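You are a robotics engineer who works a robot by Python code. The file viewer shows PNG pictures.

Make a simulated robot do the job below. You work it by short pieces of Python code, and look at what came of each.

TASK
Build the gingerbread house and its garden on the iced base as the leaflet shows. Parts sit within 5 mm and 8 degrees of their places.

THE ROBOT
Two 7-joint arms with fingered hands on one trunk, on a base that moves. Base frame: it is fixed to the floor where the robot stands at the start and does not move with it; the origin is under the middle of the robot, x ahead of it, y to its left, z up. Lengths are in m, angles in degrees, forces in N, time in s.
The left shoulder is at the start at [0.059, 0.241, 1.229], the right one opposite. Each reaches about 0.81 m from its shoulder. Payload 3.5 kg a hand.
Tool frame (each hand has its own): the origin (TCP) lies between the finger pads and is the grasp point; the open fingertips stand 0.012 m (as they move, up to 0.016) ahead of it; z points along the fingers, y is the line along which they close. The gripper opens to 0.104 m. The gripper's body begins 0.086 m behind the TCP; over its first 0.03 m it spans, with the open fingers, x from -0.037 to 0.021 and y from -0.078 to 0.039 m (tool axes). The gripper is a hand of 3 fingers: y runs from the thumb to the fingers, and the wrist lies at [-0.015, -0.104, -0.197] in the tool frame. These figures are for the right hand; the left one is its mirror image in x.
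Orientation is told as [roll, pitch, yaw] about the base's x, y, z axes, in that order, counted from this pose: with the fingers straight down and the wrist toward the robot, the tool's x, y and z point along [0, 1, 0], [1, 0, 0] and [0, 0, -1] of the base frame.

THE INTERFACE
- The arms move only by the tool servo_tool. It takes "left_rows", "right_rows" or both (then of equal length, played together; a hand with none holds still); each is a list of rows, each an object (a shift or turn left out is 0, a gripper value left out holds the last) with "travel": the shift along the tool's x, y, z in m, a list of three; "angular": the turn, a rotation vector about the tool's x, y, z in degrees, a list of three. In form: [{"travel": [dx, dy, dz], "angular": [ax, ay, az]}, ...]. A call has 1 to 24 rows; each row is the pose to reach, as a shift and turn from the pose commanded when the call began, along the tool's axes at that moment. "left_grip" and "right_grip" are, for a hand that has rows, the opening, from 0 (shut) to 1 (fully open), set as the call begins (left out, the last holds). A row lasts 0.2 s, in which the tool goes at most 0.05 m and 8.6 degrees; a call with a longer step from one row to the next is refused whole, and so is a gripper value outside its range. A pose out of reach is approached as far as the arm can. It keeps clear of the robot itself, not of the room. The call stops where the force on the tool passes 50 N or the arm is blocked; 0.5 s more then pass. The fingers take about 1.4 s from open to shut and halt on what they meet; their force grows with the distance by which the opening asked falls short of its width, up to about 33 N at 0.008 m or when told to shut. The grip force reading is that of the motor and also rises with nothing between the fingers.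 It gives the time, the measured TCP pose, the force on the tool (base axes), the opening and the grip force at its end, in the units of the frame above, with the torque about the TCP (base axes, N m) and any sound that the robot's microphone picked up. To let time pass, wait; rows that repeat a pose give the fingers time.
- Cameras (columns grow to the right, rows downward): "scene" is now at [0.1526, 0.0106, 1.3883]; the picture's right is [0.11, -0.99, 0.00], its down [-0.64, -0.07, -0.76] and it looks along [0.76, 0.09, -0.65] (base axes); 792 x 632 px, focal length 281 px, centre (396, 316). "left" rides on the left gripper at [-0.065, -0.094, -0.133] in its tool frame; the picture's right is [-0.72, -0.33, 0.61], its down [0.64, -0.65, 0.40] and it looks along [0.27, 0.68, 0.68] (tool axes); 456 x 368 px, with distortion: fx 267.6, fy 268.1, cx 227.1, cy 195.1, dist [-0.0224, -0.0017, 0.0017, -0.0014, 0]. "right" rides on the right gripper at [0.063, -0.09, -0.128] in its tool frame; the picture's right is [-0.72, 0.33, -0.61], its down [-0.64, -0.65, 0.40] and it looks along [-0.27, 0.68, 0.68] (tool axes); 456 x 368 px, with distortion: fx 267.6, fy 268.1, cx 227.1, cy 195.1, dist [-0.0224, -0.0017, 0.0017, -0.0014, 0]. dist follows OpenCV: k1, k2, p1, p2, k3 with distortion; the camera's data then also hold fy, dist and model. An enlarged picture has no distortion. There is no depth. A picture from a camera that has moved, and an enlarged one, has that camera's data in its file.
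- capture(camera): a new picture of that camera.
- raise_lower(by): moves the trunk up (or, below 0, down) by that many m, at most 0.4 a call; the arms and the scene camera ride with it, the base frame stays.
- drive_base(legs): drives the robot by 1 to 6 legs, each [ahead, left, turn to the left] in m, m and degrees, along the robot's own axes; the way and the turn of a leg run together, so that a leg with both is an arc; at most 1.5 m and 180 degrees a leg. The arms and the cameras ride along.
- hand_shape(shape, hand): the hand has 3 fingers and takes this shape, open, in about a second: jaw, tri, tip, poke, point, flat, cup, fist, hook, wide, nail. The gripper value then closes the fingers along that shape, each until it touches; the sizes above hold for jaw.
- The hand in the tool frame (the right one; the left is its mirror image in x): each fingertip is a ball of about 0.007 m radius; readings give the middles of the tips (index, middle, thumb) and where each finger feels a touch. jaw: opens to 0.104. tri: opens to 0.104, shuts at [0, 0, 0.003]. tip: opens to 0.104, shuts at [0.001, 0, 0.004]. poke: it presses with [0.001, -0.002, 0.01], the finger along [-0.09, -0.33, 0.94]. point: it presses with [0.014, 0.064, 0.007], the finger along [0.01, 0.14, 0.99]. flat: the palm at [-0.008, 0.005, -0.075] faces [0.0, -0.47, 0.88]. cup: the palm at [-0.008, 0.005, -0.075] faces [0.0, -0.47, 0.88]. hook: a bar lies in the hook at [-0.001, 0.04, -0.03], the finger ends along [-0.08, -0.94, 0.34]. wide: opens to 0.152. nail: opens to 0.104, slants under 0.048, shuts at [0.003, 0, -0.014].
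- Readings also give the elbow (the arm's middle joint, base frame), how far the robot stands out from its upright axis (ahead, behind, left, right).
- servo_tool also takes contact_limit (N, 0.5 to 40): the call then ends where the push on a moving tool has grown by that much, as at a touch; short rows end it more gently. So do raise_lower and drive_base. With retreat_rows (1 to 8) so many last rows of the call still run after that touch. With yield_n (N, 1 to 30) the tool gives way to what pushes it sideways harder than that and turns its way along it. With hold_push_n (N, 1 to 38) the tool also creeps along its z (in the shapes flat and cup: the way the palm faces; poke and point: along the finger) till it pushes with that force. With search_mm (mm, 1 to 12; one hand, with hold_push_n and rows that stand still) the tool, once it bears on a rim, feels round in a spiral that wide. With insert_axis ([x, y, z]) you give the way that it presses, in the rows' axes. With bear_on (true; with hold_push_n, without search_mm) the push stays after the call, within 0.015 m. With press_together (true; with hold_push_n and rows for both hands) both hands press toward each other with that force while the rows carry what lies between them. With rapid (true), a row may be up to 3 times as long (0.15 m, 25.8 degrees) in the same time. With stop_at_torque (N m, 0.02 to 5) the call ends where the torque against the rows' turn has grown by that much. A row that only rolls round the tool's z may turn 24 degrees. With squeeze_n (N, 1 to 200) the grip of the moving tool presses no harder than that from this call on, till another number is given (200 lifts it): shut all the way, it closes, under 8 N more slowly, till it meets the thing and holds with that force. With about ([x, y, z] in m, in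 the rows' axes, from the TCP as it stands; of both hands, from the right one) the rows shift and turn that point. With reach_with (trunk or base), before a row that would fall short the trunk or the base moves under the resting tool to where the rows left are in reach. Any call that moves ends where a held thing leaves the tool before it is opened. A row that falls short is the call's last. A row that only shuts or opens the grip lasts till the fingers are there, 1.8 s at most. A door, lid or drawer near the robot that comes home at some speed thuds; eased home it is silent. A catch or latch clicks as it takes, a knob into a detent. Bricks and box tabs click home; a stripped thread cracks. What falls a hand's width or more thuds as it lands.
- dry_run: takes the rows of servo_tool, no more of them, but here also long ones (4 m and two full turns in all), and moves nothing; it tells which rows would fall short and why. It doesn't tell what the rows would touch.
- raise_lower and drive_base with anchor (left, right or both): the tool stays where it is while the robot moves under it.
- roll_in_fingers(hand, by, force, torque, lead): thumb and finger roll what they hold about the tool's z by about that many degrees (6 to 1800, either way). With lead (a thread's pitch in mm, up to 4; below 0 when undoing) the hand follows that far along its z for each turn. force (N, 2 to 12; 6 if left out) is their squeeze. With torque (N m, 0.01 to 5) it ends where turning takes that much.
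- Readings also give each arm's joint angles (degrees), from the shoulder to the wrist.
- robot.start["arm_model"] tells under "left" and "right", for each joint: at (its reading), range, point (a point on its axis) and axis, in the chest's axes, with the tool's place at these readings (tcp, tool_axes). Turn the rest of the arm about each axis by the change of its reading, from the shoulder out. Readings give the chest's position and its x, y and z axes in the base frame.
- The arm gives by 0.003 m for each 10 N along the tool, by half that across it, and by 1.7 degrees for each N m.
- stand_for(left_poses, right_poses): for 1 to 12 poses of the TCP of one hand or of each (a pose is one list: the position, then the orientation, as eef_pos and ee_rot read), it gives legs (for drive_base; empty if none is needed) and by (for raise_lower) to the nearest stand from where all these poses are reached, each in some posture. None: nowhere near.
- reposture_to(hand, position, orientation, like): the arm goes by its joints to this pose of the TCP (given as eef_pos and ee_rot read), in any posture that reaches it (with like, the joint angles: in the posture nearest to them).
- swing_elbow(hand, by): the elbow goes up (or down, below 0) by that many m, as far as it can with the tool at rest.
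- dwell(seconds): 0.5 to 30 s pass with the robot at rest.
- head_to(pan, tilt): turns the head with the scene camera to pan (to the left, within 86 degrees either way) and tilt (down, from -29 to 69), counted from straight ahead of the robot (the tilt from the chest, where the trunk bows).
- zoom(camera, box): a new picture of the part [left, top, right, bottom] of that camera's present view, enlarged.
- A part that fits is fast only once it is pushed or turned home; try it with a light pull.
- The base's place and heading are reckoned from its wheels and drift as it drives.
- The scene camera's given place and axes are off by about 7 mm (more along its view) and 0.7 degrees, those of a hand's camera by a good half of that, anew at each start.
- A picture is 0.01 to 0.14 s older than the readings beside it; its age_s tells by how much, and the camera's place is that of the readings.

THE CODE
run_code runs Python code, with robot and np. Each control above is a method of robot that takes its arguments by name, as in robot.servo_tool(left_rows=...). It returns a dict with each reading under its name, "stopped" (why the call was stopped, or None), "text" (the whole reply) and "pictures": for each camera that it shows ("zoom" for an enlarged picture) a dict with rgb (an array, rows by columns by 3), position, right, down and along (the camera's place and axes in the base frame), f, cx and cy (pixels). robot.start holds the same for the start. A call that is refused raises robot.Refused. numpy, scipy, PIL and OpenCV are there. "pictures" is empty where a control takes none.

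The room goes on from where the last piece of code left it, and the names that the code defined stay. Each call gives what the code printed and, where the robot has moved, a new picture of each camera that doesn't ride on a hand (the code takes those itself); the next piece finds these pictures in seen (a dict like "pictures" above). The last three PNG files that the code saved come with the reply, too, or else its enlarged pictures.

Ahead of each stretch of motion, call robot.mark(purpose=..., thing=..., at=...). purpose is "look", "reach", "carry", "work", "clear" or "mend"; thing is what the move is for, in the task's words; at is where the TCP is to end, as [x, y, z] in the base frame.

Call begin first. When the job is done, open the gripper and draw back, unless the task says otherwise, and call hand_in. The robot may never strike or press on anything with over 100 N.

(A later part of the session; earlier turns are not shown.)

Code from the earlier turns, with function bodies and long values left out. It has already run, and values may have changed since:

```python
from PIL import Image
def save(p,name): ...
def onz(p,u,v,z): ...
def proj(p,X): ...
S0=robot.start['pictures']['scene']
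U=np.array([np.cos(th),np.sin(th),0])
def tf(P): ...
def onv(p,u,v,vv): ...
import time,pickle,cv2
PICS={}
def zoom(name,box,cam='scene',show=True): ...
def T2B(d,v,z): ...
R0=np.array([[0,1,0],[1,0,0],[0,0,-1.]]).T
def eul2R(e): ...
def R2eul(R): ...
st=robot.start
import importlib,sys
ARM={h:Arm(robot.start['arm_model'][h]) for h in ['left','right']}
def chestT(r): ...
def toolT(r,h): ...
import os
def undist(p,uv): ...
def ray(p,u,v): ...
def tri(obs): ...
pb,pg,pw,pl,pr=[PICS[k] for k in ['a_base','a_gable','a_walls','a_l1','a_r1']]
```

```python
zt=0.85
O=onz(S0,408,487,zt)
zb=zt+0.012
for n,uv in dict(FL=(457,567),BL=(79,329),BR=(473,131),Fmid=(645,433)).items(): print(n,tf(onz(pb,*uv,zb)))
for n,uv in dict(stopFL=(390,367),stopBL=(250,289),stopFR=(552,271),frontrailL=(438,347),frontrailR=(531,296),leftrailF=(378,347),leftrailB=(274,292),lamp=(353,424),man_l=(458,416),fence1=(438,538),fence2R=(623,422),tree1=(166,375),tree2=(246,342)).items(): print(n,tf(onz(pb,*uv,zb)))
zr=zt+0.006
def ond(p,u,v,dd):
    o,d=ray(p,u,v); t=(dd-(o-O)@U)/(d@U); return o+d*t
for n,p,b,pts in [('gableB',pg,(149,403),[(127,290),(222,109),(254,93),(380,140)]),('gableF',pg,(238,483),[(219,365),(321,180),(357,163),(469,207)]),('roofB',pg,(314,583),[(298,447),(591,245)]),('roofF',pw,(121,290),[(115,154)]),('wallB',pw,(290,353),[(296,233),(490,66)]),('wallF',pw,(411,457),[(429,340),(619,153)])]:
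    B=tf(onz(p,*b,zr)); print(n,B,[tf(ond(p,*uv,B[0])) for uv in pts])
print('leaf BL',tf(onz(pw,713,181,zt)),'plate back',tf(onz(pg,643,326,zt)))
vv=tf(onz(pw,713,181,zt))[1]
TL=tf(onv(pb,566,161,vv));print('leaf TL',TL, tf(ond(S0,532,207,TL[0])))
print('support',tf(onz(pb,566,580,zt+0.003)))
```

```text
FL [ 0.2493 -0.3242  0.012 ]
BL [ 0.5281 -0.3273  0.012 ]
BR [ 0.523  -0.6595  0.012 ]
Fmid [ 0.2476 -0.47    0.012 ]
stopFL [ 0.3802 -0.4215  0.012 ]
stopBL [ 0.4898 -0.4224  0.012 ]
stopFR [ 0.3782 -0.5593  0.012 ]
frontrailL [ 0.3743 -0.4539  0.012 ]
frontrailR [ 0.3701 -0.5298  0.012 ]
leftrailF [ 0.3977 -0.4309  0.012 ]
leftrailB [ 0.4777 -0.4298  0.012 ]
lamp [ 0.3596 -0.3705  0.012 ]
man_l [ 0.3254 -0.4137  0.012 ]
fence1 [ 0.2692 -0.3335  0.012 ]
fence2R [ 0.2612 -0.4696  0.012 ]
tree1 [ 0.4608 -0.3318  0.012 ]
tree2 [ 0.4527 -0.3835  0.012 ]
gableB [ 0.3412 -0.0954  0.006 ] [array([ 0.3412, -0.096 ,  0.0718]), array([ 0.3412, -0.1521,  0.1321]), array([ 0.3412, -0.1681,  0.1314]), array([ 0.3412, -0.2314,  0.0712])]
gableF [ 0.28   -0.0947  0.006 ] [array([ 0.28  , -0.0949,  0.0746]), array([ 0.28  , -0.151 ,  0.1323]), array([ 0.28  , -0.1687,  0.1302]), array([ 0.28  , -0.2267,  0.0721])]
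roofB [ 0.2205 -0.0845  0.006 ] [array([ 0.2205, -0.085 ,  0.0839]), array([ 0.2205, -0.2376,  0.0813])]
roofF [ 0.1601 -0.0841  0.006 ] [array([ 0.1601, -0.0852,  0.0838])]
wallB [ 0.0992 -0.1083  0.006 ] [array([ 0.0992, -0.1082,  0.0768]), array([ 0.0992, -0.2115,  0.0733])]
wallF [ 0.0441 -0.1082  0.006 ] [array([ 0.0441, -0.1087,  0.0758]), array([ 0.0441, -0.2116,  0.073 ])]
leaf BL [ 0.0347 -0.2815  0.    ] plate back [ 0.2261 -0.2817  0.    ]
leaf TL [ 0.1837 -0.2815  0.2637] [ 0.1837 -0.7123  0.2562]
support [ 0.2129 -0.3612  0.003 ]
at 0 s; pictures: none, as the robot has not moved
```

```python
def seg_pts(a,b,n=8): return a+(b-a)*np.linspace(0,1,n)[:,None]
LEAF=dict(v0=-0.281,v1=-0.715,b=np.array([0.035,0.0]),t=np.array([0.188,0.263]))
def dleaf(X):
    X=np.atleast_2d(X); dz=X[:,[0,2]]; b,t=LEAF['b'],LEAF['t']; e=t-b
    s=np.clip((dz-b)@e/(e@e),0,1); d2=np.linalg.norm(dz-b-s[:,None]*e,axis=1)
    dv=np.maximum(0,np.maximum(X[:,1]-LEAF['v0'],LEAF['v1']-X[:,1]))
    return np.hypot(d2,dv)-0.003
def toolR(yaw=0,pitch=0,roll=0): # table frame; pitch about tool x (+ = fingers lean toward +y), roll about tool y
    return Rz(yaw)@R0@Rx(-pitch)@Ry(roll)
def arm_balls(h,q,C):
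    T,P,A=ARM[h].fk(q); P=ap(C,P); a6=C[:3,:3]@A[5]; T=C@T; m=1 if h=='right' else -1
    pts=np.vstack([seg_pts(P[1],P[3],6),seg_pts(P[3],P[5],7),[P[5]+a6*0.03,P[5]-a6*0.03],ap(T,[[-0.015*m,-0.07,-0.15],[-0.005*m,-0.03,-0.105],[0.063*m,-0.095,-0.14]])])
    r=np.r_[[0.055]*6,[0.055]+[0.045]*6,[0.045]*2,0.04,0.04,0.025]
    return pts,r,P
def selfclear(h,q):
    pts,r,P=arm_balls(h,q,np.eye(4)); pts=pts[3:];r=r[3:]
    dx=np.maximum(abs(pts[:,0])-0.11,0);dy=np.maximum(abs(pts[:,1])-0.17,0);dz=np.maximum(pts[:,2]-0.05,0)
    return (np.sqrt(dx*dx+dy*dy+dz*dz)-r).min()
def standC(d,v,hd,up):
    return H(Rz(hd),[d,v,-zt])@H(Ry(6.2 if up<=0 else max(0,6.2-up*50)),[0.0389 if up<=0 else max(0.0,0.0389-up*0.3),0,1.231+up])
hc=np.array([0.437,-0.492,0])
def keyposes(sg): # sg=+1 wall with wrist on the left
    K={}
    K['pG']=[H(toolR(0),[0.345,-0.161,0.115])]
    K['gB']=[H(toolR(0),hc+[0.055,0,0.122])]
    K['gBup']=[H(toolR(0),hc+[0.055,0,0.16])]
    K['gF']=[H(toolR(0),hc+[-0.055,0,0.122])]
    K['pW']=[H(toolR(y),[0.048,-0.161,0.06]) for y in (0,180)]
    K['pR']=[H(toolR(y),[0.164,-0.161,0.07]) for y in (0,180)]
    K['wL']=[H(toolR(y),hc+[0,0.06,0.066]) for y in (-90,90)]
    K['wR']=[H(toolR(y),hc+[0,-0.06,0.066]) for y in (-90,90)]
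    K['rL']=[H(toolR(-90,-45),hc+[0,0.015,0.135])]
    K['rR']=[H(toolR(90,-45),hc+[0,-0.015,0.135]),H(toolR(-90,35),hc+[0,-0.015,0.135])]
    return K
K=keyposes(1)
print(K['rL'][0][:3,2],K['rR'][0][:3,2],K['rR'][1][:3,2])
for k in K: print(k,[ap(T,[0.015,-0.104,-0.197]) for T in K[k]])
def best(h,C,T):
    A=ARM[h]; Tc=inv(C)@T; m=1 if h=='right' else -1
    W=ap(Tc,[-0.015*m,-0.1044,-0.1972]); dist=np.linalg.norm(W-A.pt[1])
    if dist>0.58: return None,dist
    res=[]
    for q0 in [A.at,[40,60,0,70,0,-40,0],[40,60,0,70,0,-40,120],[40,60,0,70,0,-40,-120]]:
        q,ok=A.ik(Tc,q0)
        if ok:
            for qq in A.selfmotion(Tc,q,12,14):
                pts,r,P=arm_balls(h,qq,C); cl=(dleaf(pts)-r).min(); sc=selfclear(h,qq); mg=np.minimum(qq-A.rng[:,0],A.rng[:,1]-qq).min()
                res.append((min(cl,sc+0.02,mg/400),cl,sc,mg,qq))
            break
    if not res: return None,dist
    return max(res,key=lambda x:x[0]),dist
t0=time.time()
for h,S in [('left',(-0.27,-0.45,-60,0.1)),('right',(-0.27,-0.33,60,0.1))]:
    C=standC(*S); print(h,S,'shoulder',ap(C,ARM[h].pt[1]))
    for k in K:
        for T in K[k]:
            b,dist=best(h,C,T); print(' ',k,round(dist,3),None if b is None else (np.round(b[1:4],3),b[4].round()))
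print(time.time()-t0)
```

```text
[-0.      0.7071 -0.7071] [-0.     -0.7071 -0.7071] [ 0.     -0.5736 -0.8192]
pG [array([ 0.241, -0.146,  0.312])]
gB [array([ 0.388, -0.477,  0.319])]
gBup [array([ 0.388, -0.477,  0.357])]
gF [array([ 0.278, -0.477,  0.319])]
pW [array([-0.056, -0.146,  0.257]), array([ 0.152, -0.176,  0.257])]
pR [array([ 0.06 , -0.146,  0.267]), array([ 0.268, -0.176,  0.267])]
wL [array([ 0.452, -0.328,  0.263]), array([ 0.422, -0.536,  0.263])]
wR [array([ 0.452, -0.448,  0.263]), array([ 0.422, -0.656,  0.263])]
rL [array([ 0.452 , -0.5428,  0.3478])]
rR [array([ 0.422 , -0.4412,  0.3478]), array([ 0.452 , -0.3088,  0.2367])]
left (-0.27, -0.45, -60, 0.1) shoulder [-0.0473 -0.3548  0.4806]
  pG 0.393 (array([ 0.057,  0.082, 31.573]), array([-34.,  16.,  77., 107.,  40., -71.,   1.]))
  gB 0.48 (array([ 0.127,  0.19 , 50.25 ]), array([ 70.,  80., -97.,  81.,  48., -51.,  85.]))
  gBup 0.468 (array([ 0.139,  0.193, 57.881]), array([ 66.,  83., -85.,  85.,  50., -57.,  80.]))
  gF 0.383 (array([ 0.029,  0.195, 18.254]), array([  97.,   86., -129.,  109.,   36.,  -64.,  107.]))
  pW 0.306 None
  pW 0.349 (array([0.04 , 0.072, 1.043]), array([ -65.,   13.,   51.,  118.,   68., -109., -155.]))
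  pR 0.317 (array([ 0.067,  0.017, 15.344]), array([  15.,   -4.,  130.,  126.,   27., -100.,  -64.]))
  pR 0.421 (array([0.057, 0.127, 4.944]), array([ -59.,   34.,   53.,   99.,   77., -110., -155.]))
  wL 0.545 (array([ 0.074,  0.187, 34.081]), array([  4.,  73., -23.,  53., 130., -54., -85.]))
  wL 0.548 (array([ 0.094,  0.163, 25.371]), array([  67.,   59., -100.,   51.,   78.,  -89.,  147.]))
  wR 0.552 (array([ 0.077,  0.176, 30.276]), array([ 48.,  67., -71.,  49., 134., -46., -77.]))
  wR 0.599 None
  rL 0.55 (array([ 0.126,  0.167, 38.859]), array([ 78.,  62., -99.,  50.,  93., -76., -41.]))
  rR 0.495 (array([ 0.14 ,  0.193, 33.199]), array([ 69.,  83., -91.,  75.,  99., -61., 139.]))
  rR 0.558 (array([ 0.026,  0.175, 15.774]), array([   2.,   62.,   -2.,   45.,  148.,  -66., -104.]))
right (-0.27, -0.33, 60, 0.1) shoulder [-0.0473 -0.4252  0.4806]
  pG 0.416 (array([ 0.056,  0.172, 38.853]), array([  74.,   65., -101.,  100.,   40.,  -76.,  112.]))
  gB 0.471 (array([ 0.132,  0.196, 44.665]), array([ 45., 102., -91.,  84.,  53., -24.,  81.]))
  gBup 0.459 (array([ 0.145,  0.194, 39.949]), array([ 48., 107., -88.,  87.,  60., -28.,  72.]))
  gF 0.372 (array([ 0.043,  0.187, 20.551]), array([  2., 115., -73., 112.,   1., -30., 151.]))
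  pW 0.335 (array([0.044, 0.053, 7.773]), array([  69.,   29., -117.,  121.,   42., -107.,  164.]))
  pW 0.41 (array([ 0.029,  0.147, 28.665]), array([  79.,   50., -118.,  102.,  118.,  -46.,  -91.]))
  pR 0.345 (array([ 0.047,  0.116, 22.049]), array([  80.,   45., -123.,  119.,   39.,  -91.,  150.]))
  pR 0.472 (array([ 0.065,  0.153, 25.982]), array([  83.,   53., -121.,   83.,  133.,  -60., -114.]))
  wL 0.526 (array([ 0.1  ,  0.183, 26.583]), array([ 54.,  73., -86.,  62.,  71., -87., 145.]))
  wL 0.556 (array([ 0.072,  0.189, 25.02 ]), array([-15.,  75.,  -8.,  46., 139., -60., -98.]))
  wR 0.518 (array([ 0.094,  0.193, 34.277]), array([ -8.,  81., -24.,  66.,  66., -81., 137.]))
  wR 0.592 None
  rL 0.502 (array([ 0.152,  0.196, 43.188]), array([ 60., 103., -99.,  73., 121., -53., 107.]))
  rR 0.517 (array([ 0.154,  0.196, 48.018]), array([-18.,  91., -12.,  66.,  98., -67., -54.]))
  rR 0.542 (array([ 0.108,  0.169, 12.736]), array([  79.,   62., -134.,   55.,   77., -101.,  147.]))
1.9395263195037842
at 0 s; pictures: none, as the robot has not moved
```

```python
KK={'pG':K['pG'][0],'gB':K['gB'][0],'gF':K['gF'][0],'pW':K['pW'][0],'pW180':K['pW'][1],'pR':K['pR'][0],'wL-90':K['wL'][0],'wL90':K['wL'][1],'wR-90':K['wR'][0],'rL':K['rL'][0],'rR':K['rR'][0]}
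print(list(KK))
for hd in [40,55,70]:
  for v in [-0.3,-0.38,-0.46]:
    for up in [0.05,0.15]:
        C=standC(-0.27,v,hd,up); out=[]
        for k,T in KK.items():
            b,dist=best('right',C,T); out.append('   --  ' if b is None else '%3d/%3d'%(b[0]*1000,dist*1000))
        print(hd,v,up,' '.join(out))
```

```text
['pG', 'gB', 'gF', 'pW', 'pW180', 'pR', 'wL-90', 'wL90', 'wR-90', 'rL', 'rR']
40 -0.3 0.05  56/442  82/484  40/379  30/329  29/425  50/353  68/545  44/564  72/530  98/517  89/540
40 -0.3 0.15  58/501 111/532  32/434  50/405  29/494  61/427    --      --      --   107/557    --  
40 -0.38 0.05  54/497  89/483  28/377  45/400  29/486  54/419  52/570  50/559  67/537  97/510  88/548
40 -0.38 0.15  56/552 111/533  30/435  59/466  29/550  72/485    --      --      --   115/553    --  
40 -0.46 0.05  41/558  90/494  28/391  42/473  29/552  62/489    --    48/564  61/556  98/515  87/567
40 -0.46 0.15    --   106/546  29/450  29/533    --    46/549    --      --      --   103/560    --  
55 -0.3 0.05  56/384 102/461  41/359   6/284  29/367  35/298  65/503  54/543  87/500 104/497 115/507
55 -0.3 0.15  56/446 132/503  44/408  29/367  29/443  56/380  84/560    --    98/553  92/530 126/545
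55 -0.38 0.05  55/436 115/449  42/344  23/351  29/427  49/362  58/521  61/529  70/499 119/480  89/508
55 -0.38 0.15  56/495 132/496  43/399  43/425  29/497  62/436  55/579    --    87/555 137/518 120/548
55 -0.46 0.05  55/495 100/452  40/348  45/422  29/492  52/432  56/550  65/527  60/511 108/477  85/520
55 -0.46 0.15  57/551 129/502  30/406  66/489  29/557  68/498    --      --    84/568 112/518  98/562
70 -0.3 0.05  56/337  69/461  37/365  -9/240  29/317   7/247  68/480  41/545  99/492  62/500  85/498
70 -0.3 0.15  56/400  57/495  43/405  12/332  29/397  58/337  78/532    --    91/538  51/525 101/527
70 -0.38 0.05  55/382  72/439  43/337   4/300  29/371  40/307  52/489 114/521  81/481  70/474  99/488
70 -0.38 0.15  56/443 116/478  43/384  27/383  29/446  54/387  68/544  93/565  83/531  71/504 137/522
70 -0.46 0.05  55/438  88/431  42/325  23/369  29/434  49/374  47/511 120/510  60/483  83/460 114/491
70 -0.46 0.15  56/495 129/474  44/379  45/442  29/503  61/446  69/566 107/557  73/536 100/494 131/528
at 0 s; pictures: none, as the robot has not moved
```

```python
LOG=[]
def snap(tag,boxes,cam='scene',r=None):
    for i,b in enumerate(boxes): zoom(f'{tag}{i}',b,cam,show=False)
snap('a_tipL',[[240,270,372,375]]); snap('a_tipR',[[480,290,612,395]])
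snap('a_hl',[[150,150,270,247],[215,290,310,367]],'left'); snap('a_hr',[[200,140,320,237],[130,275,245,367]],'right')
STATE={'a':st}
robot.mark(purpose='reach',thing='gable wall',at=[0.441,-0.170,1.207])
r=robot.raise_lower(by=0.1); print(r['text']); LOG.append(r); STATE['b']=r
PICS['b_full']=robot.capture(camera='scene')['pictures']['scene']
```

```text
t: 1.8
left_eef_pos: [0.4505, 0.2057, 1.1861]
left_ee_rot: [0.0, 0.1, -0.1]
left_force: [0.3, 0.1, 0.0]
left_ft_torque: [0.0, 0.06, 0.01]
left_width: 0.1036
left_grasp_force: 0.0
left_shape: jaw
left_fingertips: [[-0.0058, 0.0585, 0.0035], [0.0108, 0.0588, 0.0044], [0.0002, -0.059, 0.0016]]
left_joint angles: [54.7, 35.1, -30.6, 126.4, 42.1, -114.8, 48.1]
left_elbow: [0.2514, 0.4003, 1.1929]
right_eef_pos: [0.4417, -0.1702, 1.2051]
right_ee_rot: [-0.1, 0.2, 0.0]
right_force: [0.3, 0.3, 0.0]
right_ft_torque: [0.01, -0.01, -0.01]
right_width: 0.1036
right_grasp_force: 0.1
right_shape: jaw
right_fingertips: [[0.0056, 0.0583, 0.0033], [-0.0105, 0.0595, 0.0037], [0.0005, -0.0587, 0.0018]]
right_joint angles: [65.9, 35.2, -41.6, 126.6, 48.6, -115.2, 59.4]
right_elbow: [0.2777, -0.4002, 1.2341]
trunk travel left (down, up): [-0.425, 0.329]
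robot x, y, heading: [0.0023, 0.0011, -0.1]
stands out: [0.527, 0.24, 0.476, 0.473]
chest position: [0.0186, 0.0001, 1.3307]
chest axes: [[0.9987, 0.0, -0.0501], [0.0, 1.0, 0.0], [0.0501, 0.0, 0.9987]]
head pan, tilt: [6.5, 40.3]
at 2 s; pictures: scene, 048_zoom.png, 049_zoom.png, 050_zoom.png
```

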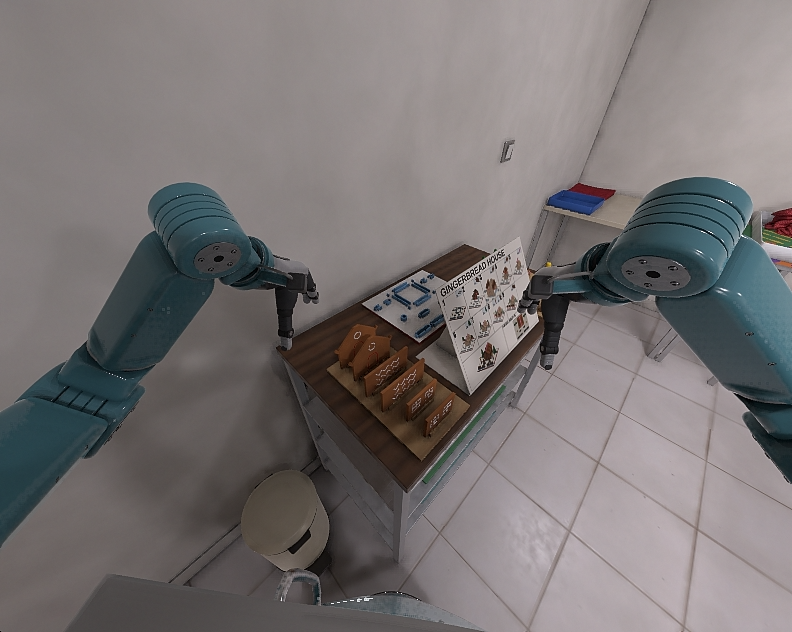

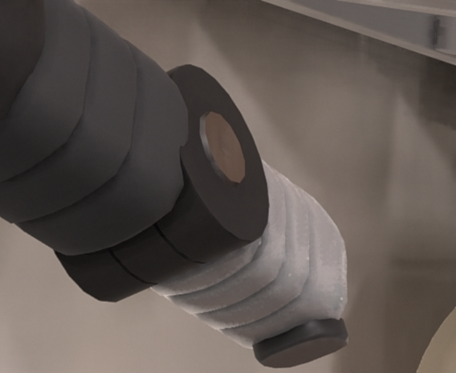

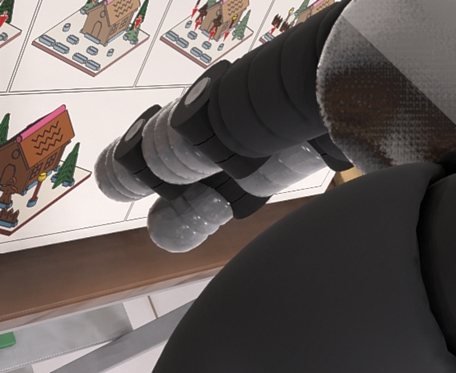

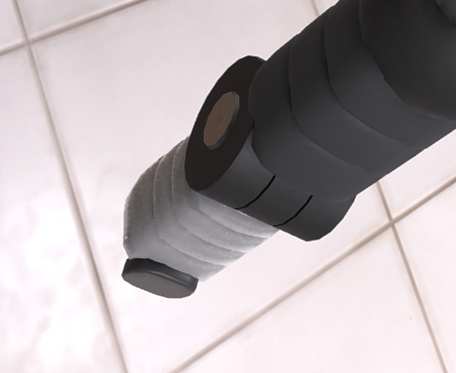

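```python
zoom('b_base',[345,250,477,355]); zoom('b_gable',[310,305,442,410],show=False); zoom('b_walls',[360,365,492,470],show=False)
for c in ['left','right']: PICS['b_'+c]=robot.capture(camera=c)['pictures'][c]
zoom('b_top',[470,290,560,375])
save(PICS['b_right'],'r.png')
```

```text
at 2 s; pictures: b_base.png, b_top.png, r.png
```

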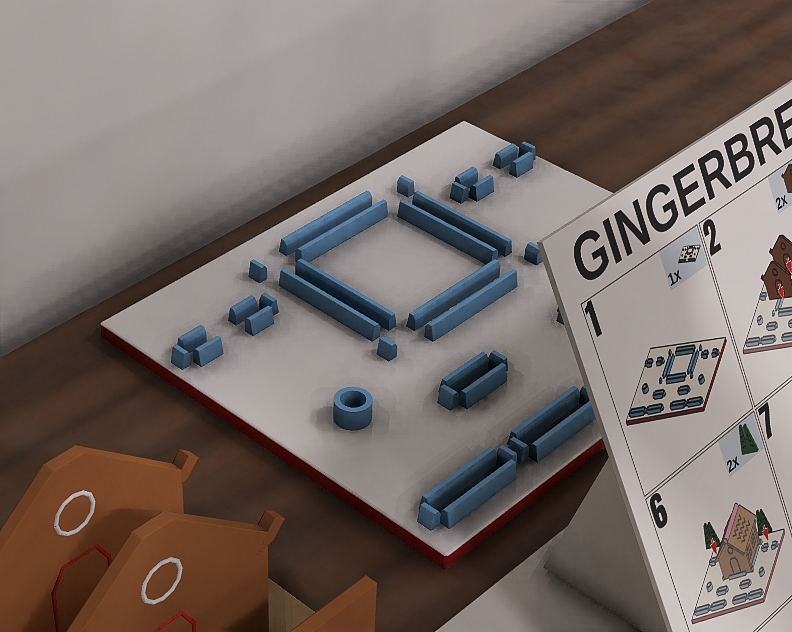

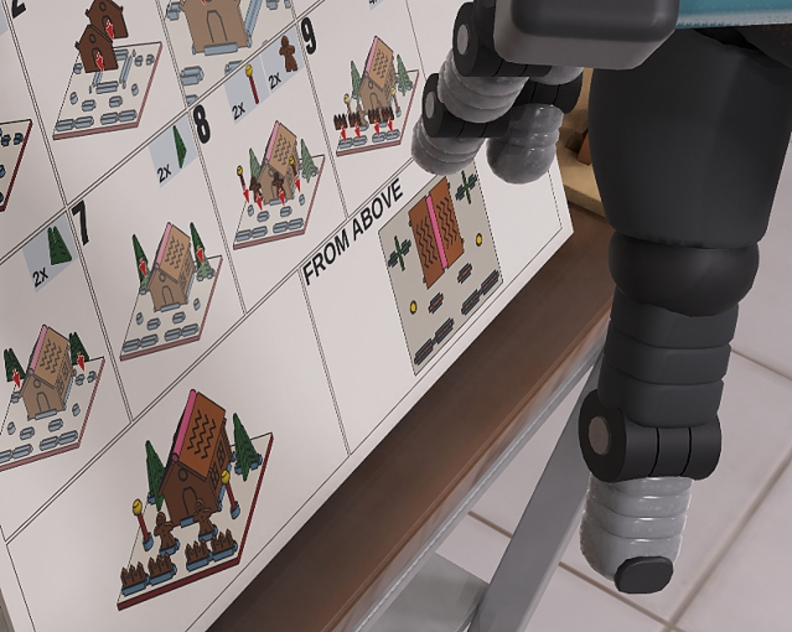

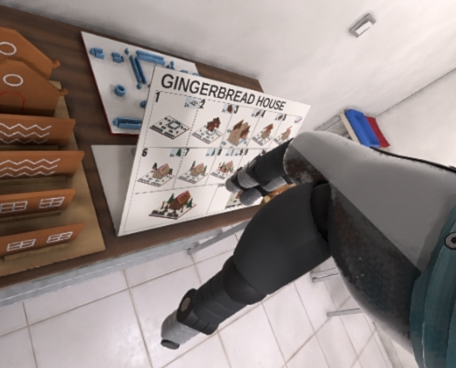

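```python
zoom('b_l1',[200,0,456,240],'left',show=False); zoom('b_r1',[0,0,256,240],'right',show=False)
qb=PICS['b_base']
for n,a,b in [('FL',(457,567),(444,557)),('BL',(79,329),(101,326)),('BR',(473,131),(464,121)),('leafTL',(566,161),(538,242)),('lamp',(353,401),(353,396))]:
    X,e=tri([(pb,a),(qb,b)]); print(n,X,e,tf(X))
robot.mark(purpose='look',thing='floor along the table and the iced base',at=[0.441,-0.170,1.207])
r=robot.head_to(pan=-65,tilt=52); LOG.append(r); print(r['head pan, tilt'])
save(robot.capture(camera='scene')['pictures']['scene'],'s.png') if False else None
Image.new('RGB',(8,8)).save('n.png')
```

```text
FL [0.737  0.0084 0.8667] [1.1, 1.1] [ 0.247  -0.3195  0.0167]
BL [0.8919 0.2191 0.8785] [0.8, 0.8] [ 0.5083 -0.3118  0.0285]
BR [1.1763 0.0172 0.8613] [0.5, 0.5] [ 0.5243 -0.6602  0.0113]
leafTL [ 0.6652 -0.0176  1.1153] [0.3, 0.3] [ 0.1823 -0.2789  0.2653]
lamp [0.852  0.0668 0.8726] [0.3, 0.3] [ 0.3637 -0.3741  0.0226]
[-64.9, 52.1]
at 4 s; pictures: scene, n.png
```

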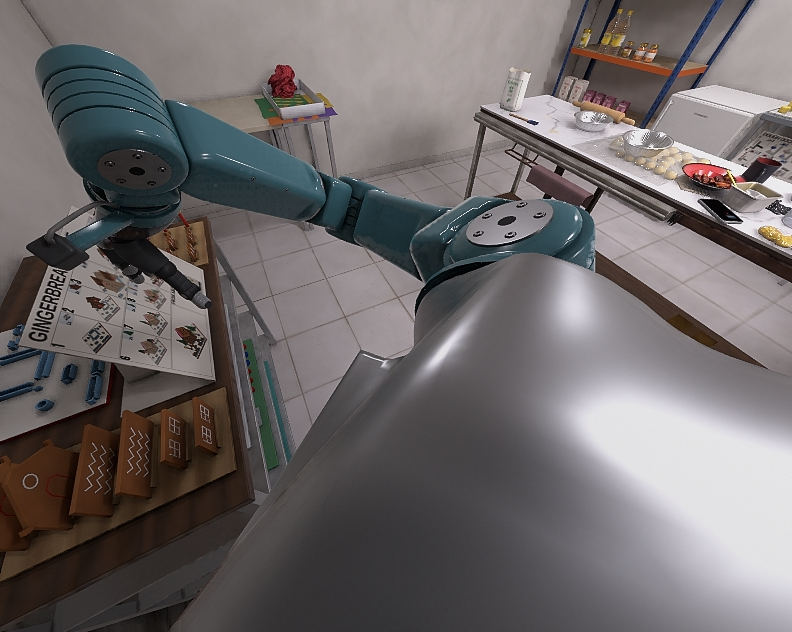

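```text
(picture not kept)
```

```python
S2=seen['scene']; PICS['c_full']=S2; print(S2['position'],S2['along'])
for z in [0.75,0.9,1.0]:
    print(z,[ (onz(S2,*uv,z)[:2],tf(onz(S2,*uv,z))[:2]) for uv in [(480,106),(640,182),(790,258)]])
print('lower',[tf(onz(S2,*uv,0.2)) for uv in [(597,275),(730,350)]])
print('floor seen',[tf(onz(S2,*uv,0)) for uv in [(300,440),(360,350),(410,340),(415,285),(468,198)]])
zoom('c_tab',[440,60,792,380])
```

```text
[ 0.068  -0.0746  1.4697] [ 0.2608 -0.5562 -0.789 ]
0.75 [(array([ 0.592 , -2.7258]), array([-1.9969, -1.8886])), (array([-0.4617, -1.9091]), array([-2.002 , -0.5555])), (array([-0.9521, -1.4855]), array([-1.9701,  0.0918]))]
0.9 [(array([ 0.4828, -2.1732]), array([-1.6287, -1.4623])), (array([-0.3513, -1.5268]), array([-1.6328, -0.407 ])), (array([-0.7395, -1.1914]), array([-1.6075,  0.1053]))]
1.0 [(array([ 0.41  , -1.8048]), array([-1.3832, -1.1781])), (array([-0.2777, -1.2719]), array([-1.3866, -0.3081])), (array([-0.5977, -0.9954]), array([-1.3658,  0.1143]))]
lower [array([-1.9863, -0.4377, -0.65  ]), array([-2.1335,  0.2657, -0.65  ])]
floor seen [array([ 0.025 , -0.3869, -0.85  ]), array([-0.4353, -0.7299, -0.85  ]), array([-0.7398, -0.6563, -0.85  ]), array([-0.9992, -1.0558, -0.85  ]), array([-2.0447, -1.8561, -0.85  ])]
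at 4 s; pictures: c_tab.png
```

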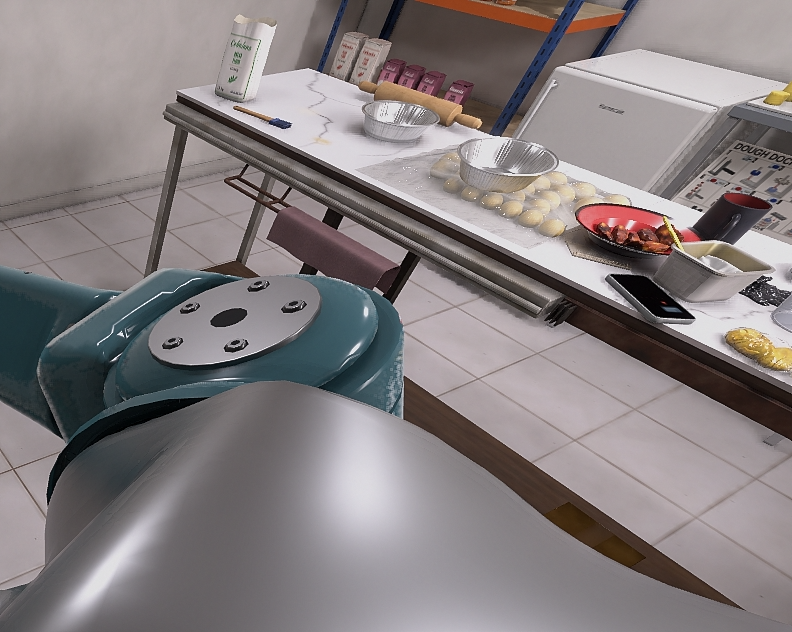

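```python
def leg_to(cur,goal):
    x,y,h=cur; gx,gy,gh=goal; dth=(gh-h+180)%360-180; a=np.radians(dth)
    dl=Rz(-h)[:2,:2]@np.array([gx-x,gy-y])
    if abs(a)<1e-4: return [float(dl[0]),float(dl[1]),0.0]
    k=(a/2)/np.sin(a/2); tw=k*Rz(-dth/2)[:2,:2]@dl
    return [float(tw[0]),float(tw[1]),float(dth)]
G=T2B(-0.283,-0.37,0); goal=[G[0],G[1],52+58]; print(goal)
cur=r['robot x, y, heading']; L=leg_to(cur,goal); print(L)
robot.mark(purpose='reach',thing='gable wall',at=[float(x) for x in T2B(0.097,-0.087,0.355)])
r=robot.drive_base(legs=[[L[0]/2,L[1]/2,L[2]/2]]); LOG.append(r); print(r['text'])
```

```text
[np.float64(0.450518275201347), np.float64(-0.4403247484910539), 110]
[-0.12180156005899752, -0.7273821384351161, 110.10000000000002]
t: 6.6
left_eef_pos: [0.195, 0.1562, 1.1854]
left_ee_rot: [0.0, 0.0, 55.4]
left_force: [-0.2, 0.3, -0.9]
left_ft_torque: [-0.01, 0.0, 0.02]
left_width: 0.1036
left_grasp_force: 0.0
left_shape: jaw
left_fingertips: [[-0.0058, 0.0585, 0.0035], [0.0108, 0.0588, 0.0044], [0.0002, -0.059, 0.0016]]
left_joint angles: [54.7, 35.1, -30.5, 126.5, 42.2, -114.9, 48.2]
left_elbow: [-0.0793, 0.1056, 1.1868]
right_eef_pos: [0.4983, -0.0661, 1.2066]
right_ee_rot: [0.0, 0.1, 55.4]
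right_force: [0.3, 0.0, 0.2]
right_ft_torque: [0.0, -0.01, -0.02]
right_width: 0.1036
right_grasp_force: 0.1
right_shape: jaw
right_fingertips: [[0.0056, 0.0583, 0.0033], [-0.0105, 0.0595, 0.0037], [0.0005, -0.0587, 0.0018]]
right_joint angles: [65.9, 35.2, -41.6, 126.6, 48.6, -115.1, 59.4]
right_elbow: [0.5937, -0.3299, 1.2331]
trunk travel left (down, up): [-0.425, 0.329]
robot x, y, heading: [0.1115, -0.333, 55.1]
stands out: [0.527, 0.24, 0.477, 0.472]
chest position: [0.1181, -0.3159, 1.3303]
chest axes: [[0.5679, 0.8216, -0.0499], [-0.8226, 0.5686, -0.0009], [0.0276, 0.0415, 0.9988]]
head pan, tilt: [-64.9, 52.1]
at 7 s; pictures: scene
```

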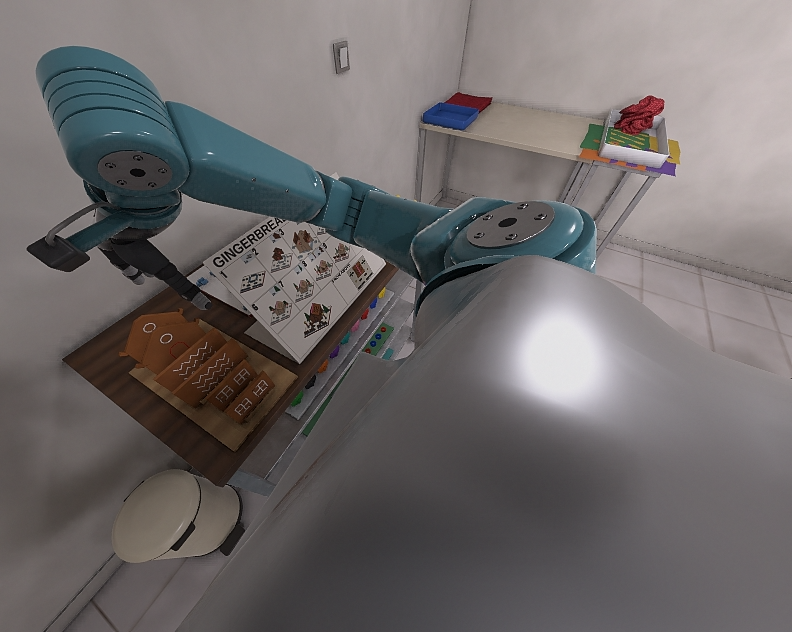

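```python
STATE['d']=r; S3=seen['scene']; PICS['d_full']=S3
print([tf(onz(S3,*uv,zt)) for uv in [(221,487),(62,359),(300,363)]])
for c in ['left','right']: PICS['d_'+c]=robot.capture(camera=c)['pictures'][c]
zoom('d_leaf',[200,200,400,370]); save(PICS['d_right'],'r.png')
```

```text
[array([-0.0091, -0.0078, -0.    ]), array([ 0.5634, -0.0102,  0.    ]), array([ 0.0337, -0.2848,  0.    ])]
at 7 s; pictures: d_leaf.png, r.png
```

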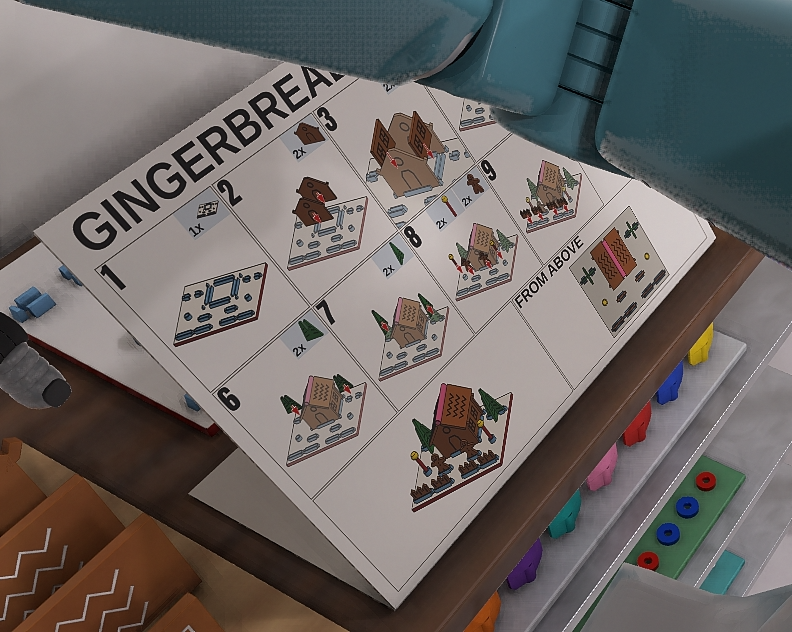

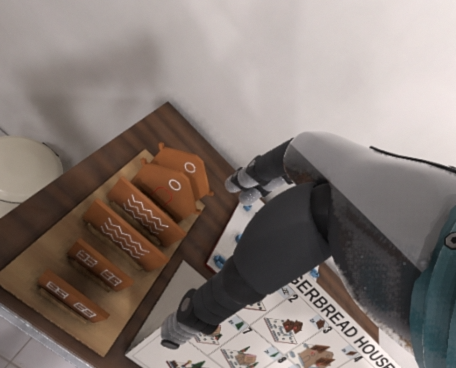

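```python
zoom('d_r1',[0,130,230,360],'right',show=False); zoom('d_rack',[115,295,305,455],show=False)
G=T2B(-0.285,-0.37,0); goal=[G[0],G[1],52+58]
L=leg_to(r['robot x, y, heading'],goal); print(L)
r=robot.drive_base(legs=[L]); LOG.append(r); print(r['text']); STATE['e']=r
for c in ['left','right','scene']: PICS['e_'+c]=robot.capture(camera=c)['pictures'][c]
save(PICS['e_right'],'r.png')
```

```text
[-0.06670642439905283, -0.36277522563521875, 54.900000000000006]
t: 9.8
left_eef_pos: [0.096, -0.0861, 1.1862]
left_ee_rot: [0.0, -0.1, 110.0]
left_force: [0.6, 0.2, 0.0]
left_ft_torque: [0.01, -0.02, 0.01]
left_width: 0.1036
left_grasp_force: 0.1
left_shape: jaw
left_fingertips: [[-0.0058, 0.0585, 0.0035], [0.0108, 0.0588, 0.0044], [0.0002, -0.059, 0.0016]]
left_joint angles: [54.7, 35.1, -30.5, 126.4, 42.2, -114.9, 48.2]
left_elbow: [-0.0209, -0.3395, 1.192]
right_eef_pos: [0.4519, 0.0333, 1.2059]
right_ee_rot: [0.0, 0.0, 110.0]
right_force: [0.1, -0.2, -0.8]
right_ft_torque: [0.01, 0.01, 0.04]
right_width: 0.1036
right_grasp_force: 0.1
right_shape: jaw
right_fingertips: [[0.0056, 0.0583, 0.0033], [-0.0105, 0.0595, 0.0037], [0.0005, -0.0587, 0.0018]]
right_joint angles: [65.9, 35.2, -41.6, 126.6, 48.6, -115.1, 59.4]
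right_elbow: [0.7239, -0.0429, 1.231]
trunk travel left (down, up): [-0.425, 0.329]
robot x, y, heading: [0.4444, -0.4409, 110.0]
stands out: [0.526, 0.24, 0.475, 0.474]
chest position: [0.4368, -0.4223, 1.3301]
chest axes: [[-0.3422, 0.9383, -0.0496], [-0.9395, -0.3426, 0.0004], [-0.0166, 0.0468, 0.9988]]
head pan, tilt: [-64.9, 52.1]
at 10 s; pictures: scene, r.png
```

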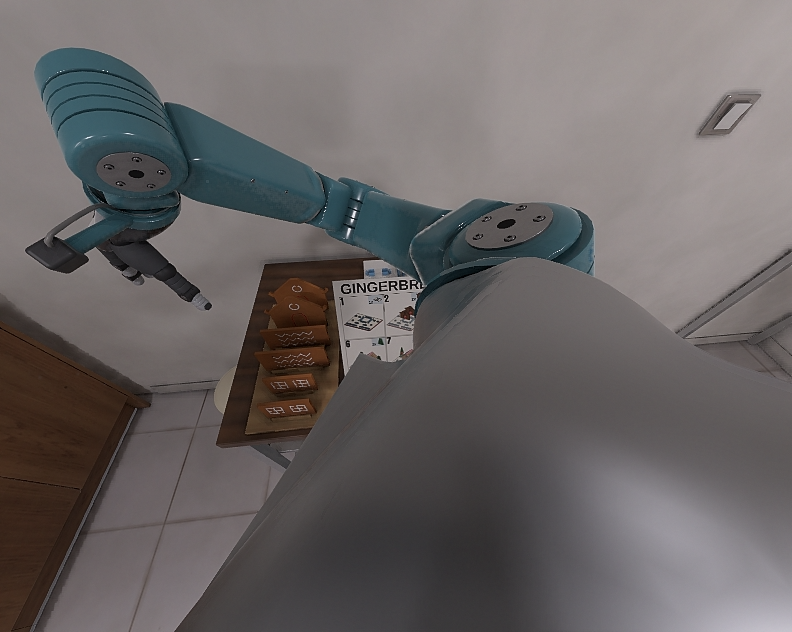

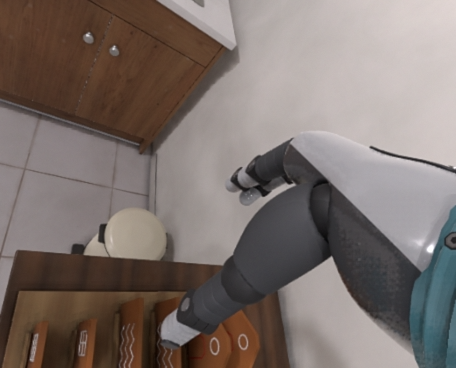

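```python
zoom('e_gable',[235,260,367,365]); zoom('e_walls',[215,345,347,450]); zoom('e_r1',[0,200,280,368],'right')
```

```text
at 10 s; pictures: e_gable.png, e_walls.png, e_r1.png
```

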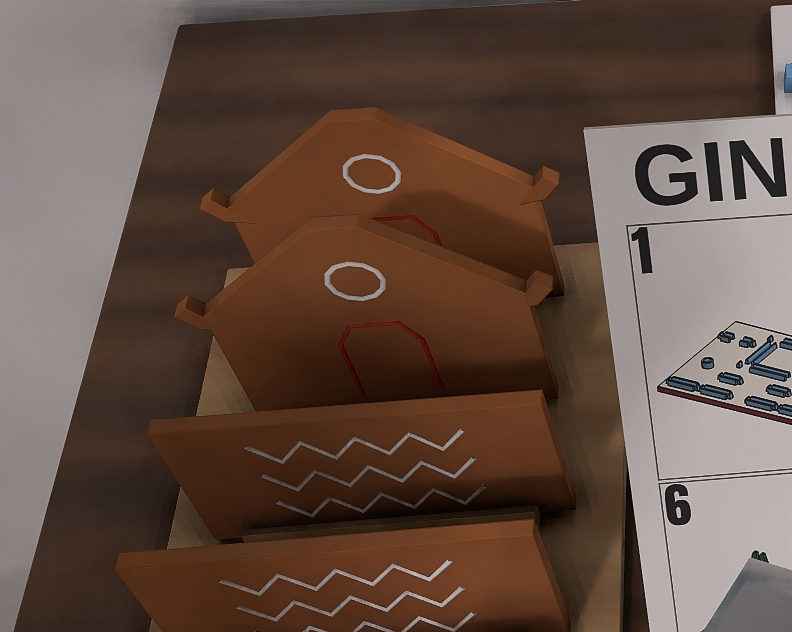

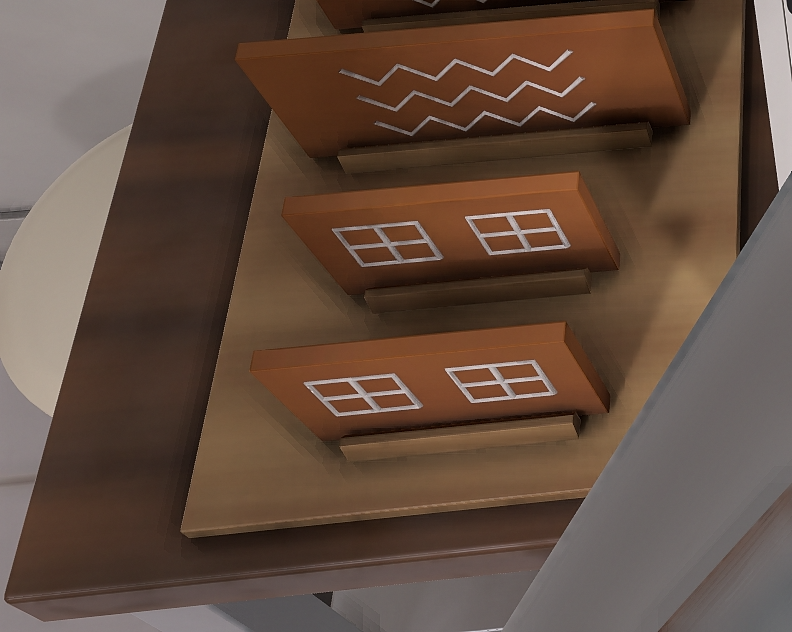

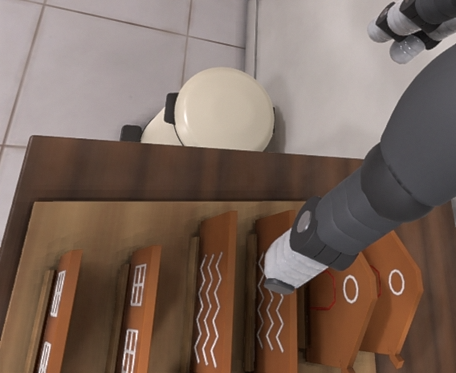

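```python
open('fit.py','w').write('''
import numpy as np,cv2
from kin import *
from scipy.ndimage import map_coordinates
def rv(v):
    v=np.asarray(v,float); n=np.linalg.norm(v)
    return np.eye(3) if n<1e-12 else rot(v,n)
def H6(x): return H(rv(x[3:6]),x[:3])
def prism(poly,t0,t1):
    poly=np.asarray(poly,float); n=len(poly)
    Vx=np.vstack([np.c_[np.full(n,t0),poly],np.c_[np.full(n,t1),poly]])
    return Vx,n
_topo={}
def topo(n):
    if n not in _topo:
        E=[(i,(i+1)%n) for i in range(n)]+[(n+i,n+(i+1)%n) for i in range(n)]+[(i,n+i) for i in range(n)]
        F=[(0,i,i+1) for i in range(1,n-1)]+[(n,n+i,n+i+1) for i in range(1,n-1)]
        for i in range(n): j=(i+1)%n; F+=[(i,j,n+j),(i,n+j,n+i)]
        _topo[n]=(np.array(E),np.array(F))
    return _topo[n]
def rect(y0,y1,z0,z1): return [(y0,z0),(y1,z0),(y1,z1),(y0,z1)]
def camT(p): return H(orth(np.c_[p['right'],p['down'],p['along']]),p['position'])
def project(p,Tc,X):
    Y=(X-Tc[:3,3])@Tc[:3,:3]; z=np.maximum(Y[:,2],1e-3); x=Y[:,0]/z;y=Y[:,1]/z
    if p.get('dist') is not None:
        k1,k2,p1,p2,k3=p['dist']; r2=np.minimum(x*x+y*y,4); s=1+k1*r2+k2*r2*r2
        x,y=x*s+2*p1*x*y+p2*(r2+2*x*x),y*s+p1*(r2+2*y*y)+2*p2*x*y
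    return np.c_[p['cx']+p['f']*x,p['cy']+p.get('fy',p['f'])*y]
def mesh(parts):
    # parts: list of (name,cls,verts,n[,edge mask])
    Vs=[];Es=[];Fs=[];cl=[];nm=[];o=0
    for it in parts:
        name,c,Vx,n=it[:4]; E,F=topo(n)
        if len(it)>4 and it[4] is not None: E=E[it[4]]
        Vs.append(Vx);Es.append(E+o);Fs.append(F+o);cl+=[c]*len(E);nm+=[name]*len(E);o+=len(Vx)
    return np.vstack(Vs),np.vstack(Es),np.vstack(Fs),np.array(cl),np.array(nm)
def visible(o,X,Vx,F,eps=0.0006):
    a=Vx[F[:,0]];e1=Vx[F[:,1]]-a;e2=Vx[F[:,2]]-a; s=o-a; q=np.cross(s,e1); nn=np.cross(e2,e1); s2=np.cross(e2,s); tq=(e2*q).sum(1)
    D=X-o;L=np.linalg.norm(D,axis=1);D=D/L[:,None]; out=np.ones(len(X),bool)
    for i in range(0,len(X),1000):
        d=D[i:i+1000]; det=d@nn.T; det=np.where(abs(det)<1e-14,1e-14,det)
        u=(d@s2.T)/det; v=(d@q.T)/det; t=tq/det
        hit=(u>=0)&(v>=0)&(u+v<=1)&(t>0)&(t<L[i:i+1000,None]-eps)
        out[i:i+1000]=~hit.any(1)
    return out
def isclass(c,rgb):
    R,G,B=[rgb[...,i]+1. for i in range(3)]
    if c=='gin': return (R>1.45*G)&(R>1.9*B)&(R>45)
    if c=='blue': return (B>1.25*R)&(B>35)
    if c=='green': return (G>1.2*R)&(G>1.1*B)
    if c=='red': return (R>2.0*G)&(R>1.8*B)
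    if c=='yellow': return (R>1.8*B)&(G>1.6*B)&(G>0.7*R)&(R>110)
    if c=='pink': return (R>1.3*G)&(B>1.1*G)
    if c=='wood': return (R>1.1*G)&(G>1.15*B)&(R<1.6*G)
    if c=='white': return (R>110)&(R<1.25*B)&(B<1.2*R)
    return np.ones(R.shape,bool)
def samples(p,Tc,M,step=8):
    Vx,E,F,cl,nm=M; h,w=p['rgb'].shape[:2]
    zc=(Vx-Tc[:3,3])@Tc[:3,2]; uv=project(p,Tc,Vx); ln=np.linalg.norm(uv[E[:,0]]-uv[E[:,1]],axis=1)
    ei=[];tt=[]
    for k in np.where((ln>7)&(zc[E].min(1)>0.02))[0]:
        n=int(min(max(1,ln[k]//step),60)); t=(np.arange(n)+0.5)/n; m=min(0.3,3/ln[k]); ei+=[k]*n; tt+=list(m+t*(1-2*m))
    ei=np.array(ei,int);tt=np.array(tt)
    A=Vx[E[ei,0]];B=Vx[E[ei,1]];X=A+(B-A)*tt[:,None]; x=project(p,Tc,X)
    ok=(x[:,0]>6)&(x[:,0]<w-6)&(x[:,1]>6)&(x[:,1]<h-6)
    Y=(X-Tc[:3,3])@Tc[:3,:3]; ok&=(np.hypot(Y[:,0],Y[:,1])<1.9*Y[:,2])
    ei,tt,X,x,A,B=[a[ok] for a in (ei,tt,X,x,A,B)]
    ok=visible(Tc[:3,3],X,Vx,F); ei,tt,X,x,A,B=[a[ok] for a in (ei,tt,X,x,A,B)]
    d=project(p,Tc,X+(B-A)*1e-3)-x; d/=np.linalg.norm(d,axis=1)[:,None]+1e-15
    return ei,tt,x,d
def search(p,Tc,M,R=6,step=8,thr=5,off=-0.5,skip=('occ',)):
    ei,tt,x,d=samples(p,Tc,M,step); cl=M[3][ei]
    k=~np.isin(cl,skip); ei,tt,x,d,cl=[a[k] for a in (ei,tt,x,d,cl)]
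    if len(ei)==0: return ei,tt,x,x
    nrm=np.c_[-d[:,1],d[:,0]]
    if '_s' not in p: p['_s']=cv2.GaussianBlur(p['rgb'].astype(np.float32),(0,0),0.7)
    s=np.arange(-R-3,R+3.01,0.5); prof=0
    for a in (-3,-1.5,0,1.5,3):
        q=x[:,None,:]+nrm[:,None,:]*s[None,:,None]+d[:,None,:]*a+off
        prof=prof+cv2.remap(p['_s'],q[...,0].astype(np.float32),q[...,1].astype(np.float32),cv2.INTER_LINEAR,borderMode=cv2.BORDER_REPLICATE)/5
    g=np.zeros(prof.shape[:2]); g[:,2:-2]=np.linalg.norm(prof[:,4:]-prof[:,:-4],axis=2)
    pk=np.zeros(g.shape,bool); pk[:,6:-6]=(g[:,6:-6]>=g[:,5:-7])&(g[:,6:-6]>g[:,7:-5])&(g[:,6:-6]>thr)
    for c in set(cl):
        m=cl==c; ic=isclass(c,prof[m]); pk[m]&=(np.roll(ic,5,1)|np.roll(ic,-5,1))
    sc=np.where(pk,np.sqrt(np.minimum(g,80))*np.exp(-0.5*(s/(0.7*R))**2),0); j=sc.argmax(1); i=np.arange(len(j)); ok=sc[i,j]>0
    j=np.clip(j,1,len(s)-2); a,b,c=g[i,j-1],g[i,j],g[i,j+1]; den=a-2*b+c; ds=np.where(den<-1e-6,0.5*(a-c)/np.minimum(den,-1e-6),0)*0.5
    y=x+nrm*(s[j]+ds)[:,None]
    if p.get('mask') is not None:
        hh,ww=p['mask'].shape; ok&=~p['mask'][np.clip(y[:,1].astype(int),0,hh-1),np.clip(y[:,0].astype(int),0,ww-1)]
    return ei[ok],tt[ok],y[ok],nrm[ok]
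def overlay(p,Tc,M,scale=1,col=(0,255,0),step=4):
    im=p['rgb'].copy()
    if scale!=1: im=cv2.resize(im,None,fx=scale,fy=scale,interpolation=cv2.INTER_CUBIC)
    ei,tt,x,d=samples(p,Tc,M,step)
    for (u,v),c in zip(x*scale-0.5,M[3][ei]):
        if c!='occ': im[int(round(v)),int(round(u))]=col
    return im
def lm(fun,x0,sc,it=6,verbose=False):
    # fun(x)->(robust residuals in sigma, plain residuals); Cauchy on the first
    x=x0.copy(); lam=1e-4
    def cost(a,b): return np.log1p(a*a/2).sum()*2*W0+(b*b).sum()
    for k in range(it):
        a,b=fun(x); r=np.r_[a,b]; w=np.r_[np.sqrt(W0/(1+a*a/2)),np.ones(len(b))]
        J=np.empty((len(r),len(x)))
        for i in range(len(x)):
            y=x.copy(); y[i]+=sc[i]*1e-3; J[:,i]=(np.r_[fun(y)]-r)/1e-3
        c0=cost(a,b); aa=a
        for irls in range(4):
            w=np.r_[np.sqrt(W0/(1+aa*aa/2)),np.ones(len(b))]; Jw=J*w[:,None]; A=Jw.T@Jw
            dx=-np.linalg.solve(A+lam*np.eye(len(x)),Jw.T@(r*w)); aa=(r+J@dx)[:len(a)]
        for s in (1,0.5,0.2,0.05):
            c1=cost(*fun(x+s*dx*sc))
            if c1<=c0: x=x+s*dx*sc; break
        if verbose: print(round(c0,1),round(c1,1))
        if c0-c1<1e-3*c0: break
    return x,np.sqrt(np.diag(np.linalg.inv(A+1e-9*np.eye(len(x)))))*sc
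W0=0.15
''')
from fit import *
import fit
# parameters: value, prior mean, prior sigma
PAR={};PRI={}
def par(n,v,s):
    v=np.atleast_1d(np.array(v,float)); PAR[n]=v.copy(); PRI[n]=(v.copy(),np.broadcast_to(np.array(s,float),v.shape).copy())
par('cam_scene',[0]*6,[.005,.005,.008,.5,.5,.5]); par('cam_right',[0]*6,[.003,.003,.004,.3,.3,.3]); par('cam_left',[0]*6,[.003,.003,.004,.3,.3,.3])
TW=inv(H(Rz(52),O))   # base frame -> table frame (nominal)
par('zt',0,0.02)
for s in 'ad': par('st_'+s,[0,0,0],[.02,.02,1.5])
par('st_e',[0,0,0],1e-6)
par('rack',[0.19,-0.16,0],[.03,.03,3]); par('rackdim',[0.178,0.092,0.006],[.01,.01,.002])
par('th',0.008,0.001); par('gab',[0.066,0.067,0.008,0.125],0.004); par('roof',[0.076,0.077],0.004); par('wall',[0.0515,0.069],0.004)
for n,d in dict(gB=0.345,gF=0.284,rB=0.224,rF=0.164,wB=0.103,wF=0.048).items(): par('p_'+n,[d-0.19,0,0,0,0,0],[.005,.002,1e-5,0.05,1,0.5])
par('base',[0.387,-0.492,0],[.03,.03,3]); par('basedim',[0.139,0.167,0.012],[.01,.01,.002])
par('leaf',[0.035,-0.2815,0],[.03,.03,3]); par('leafdim',[0.149,0.264,0.43,0.192,0.003],[.01,.01,.02,.01,.001])
def H3(x,z=0): return H(Rz(x[2]),[x[0],x[1],z])
def gable_poly(P):
    w,he,wt,ht=P['gab']; return [(-w,0),(w,0),(w,he),(wt,ht),(-wt,ht),(-w,he)]
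def shape(P,k):
    t=P['th'][0]/2
    if k=='g': return [prism(gable_poly(P),-t,t)]
    if k=='r': return [prism(rect(-P['roof'][0],P['roof'][0],0,P['roof'][1]),-t,t)]
    if k=='w': return [prism(rect(-P['wall'][0],P['wall'][0],0,P['wall'][1]),-t,t)]
def rackT(P): return H3(P['rack'],P['zt'][0]+P['rackdim'][2])
def baseT(P): return H3(P['base'],P['zt'][0]+P['basedim'][2])
def leafT(P): return H3(P['leaf'],P['zt'][0])
def put(out,name,cls,T,shapes,mask=None):
    for Vx,n in shapes: out.append((name,cls,ap(T,Vx),n,mask))
def model0(P):
    out=[]; T=rackT(P); a,b,c=P['rackdim']
    put(out,'rack','wood',T,[prism(rect(-b,b,-c,0),-a,a)],[2,6,10,11])
    for n in ['gB','gF','rB','rF','wB','wF']: put(out,n,'gin',T@H6(P['p_'+n]),shape(P,n[0]))
    a,b,c=P['basedim']; put(out,'base','white',baseT(P),[prism(rect(-b,b,-c,0),-a,a)],[2,6,10,11])
    d,z,w,pl,t=P['leafdim']; T=leafT(P)
    Vx=np.array([[0,0,0],[0,-w,0],[d,-w,z],[d,0,z]]); out.append(('leaf','white',ap(T,np.vstack([Vx,Vx+[0.004,0,-0.002]])),4,[0,1,2,3]))
    return out
IMG={}
def reg(name,cam,stand,state):
    IMG[name]=dict(cam=cam,stand=stand,state=state)
    j='j_'+state+'_'+cam
    if j not in PAR: par(j,[0]*6,[.0006]*3+[.06]*3)
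def camW(P,name):
    i=IMG[name]; p=PICS[name]
    if '_T' not in p: p['_T']=camT(p)
    return H3(P['st_'+i['stand']])@TW@p['_T']@H6(P['cam_'+i['cam']])@H6(P['j_'+i['state']+'_'+i['cam']])
for n in ['a_base','a_gable','a_walls']: reg(n,'scene','a','a')
for n in ['b_base','b_gable','b_walls']: reg(n,'scene','a','b')
for n in ['d_leaf','d_rack']: reg(n,'scene','d','d')
for n in ['e_gable','e_walls']: reg(n,'scene','e','e')
reg('a_l1','left','a','a');reg('b_l1','left','a','b');reg('a_r1','right','a','a');reg('b_r1','right','a','b');reg('d_r1','right','d','d');reg('e_r1','right','e','e')
def tile(ims,cols=2,name='o.png'):
    h=max(i.shape[0] for i in ims);w=max(i.shape[1] for i in ims); rows=(len(ims)+cols-1)//cols
    out=np.zeros((rows*h,cols*w,3),np.uint8)
    for k,i in enumerate(ims): out[k//cols*h:k//cols*h+i.shape[0],k%cols*w:k%cols*w+i.shape[1]]=i
    Image.fromarray(out).save(name)
M=mesh(model0(PAR))
tile([overlay(PICS[n],camW(PAR,n),M,step=2) for n in ['a_l1','b_l1','a_r1','b_r1','d_r1','e_r1']],3)
tile([overlay(PICS[n],camW(PAR,n),M,step=2) for n in ['d_rack']],1,'o2.png')
```

```text
at 10 s; pictures: o.png, o2.png
```

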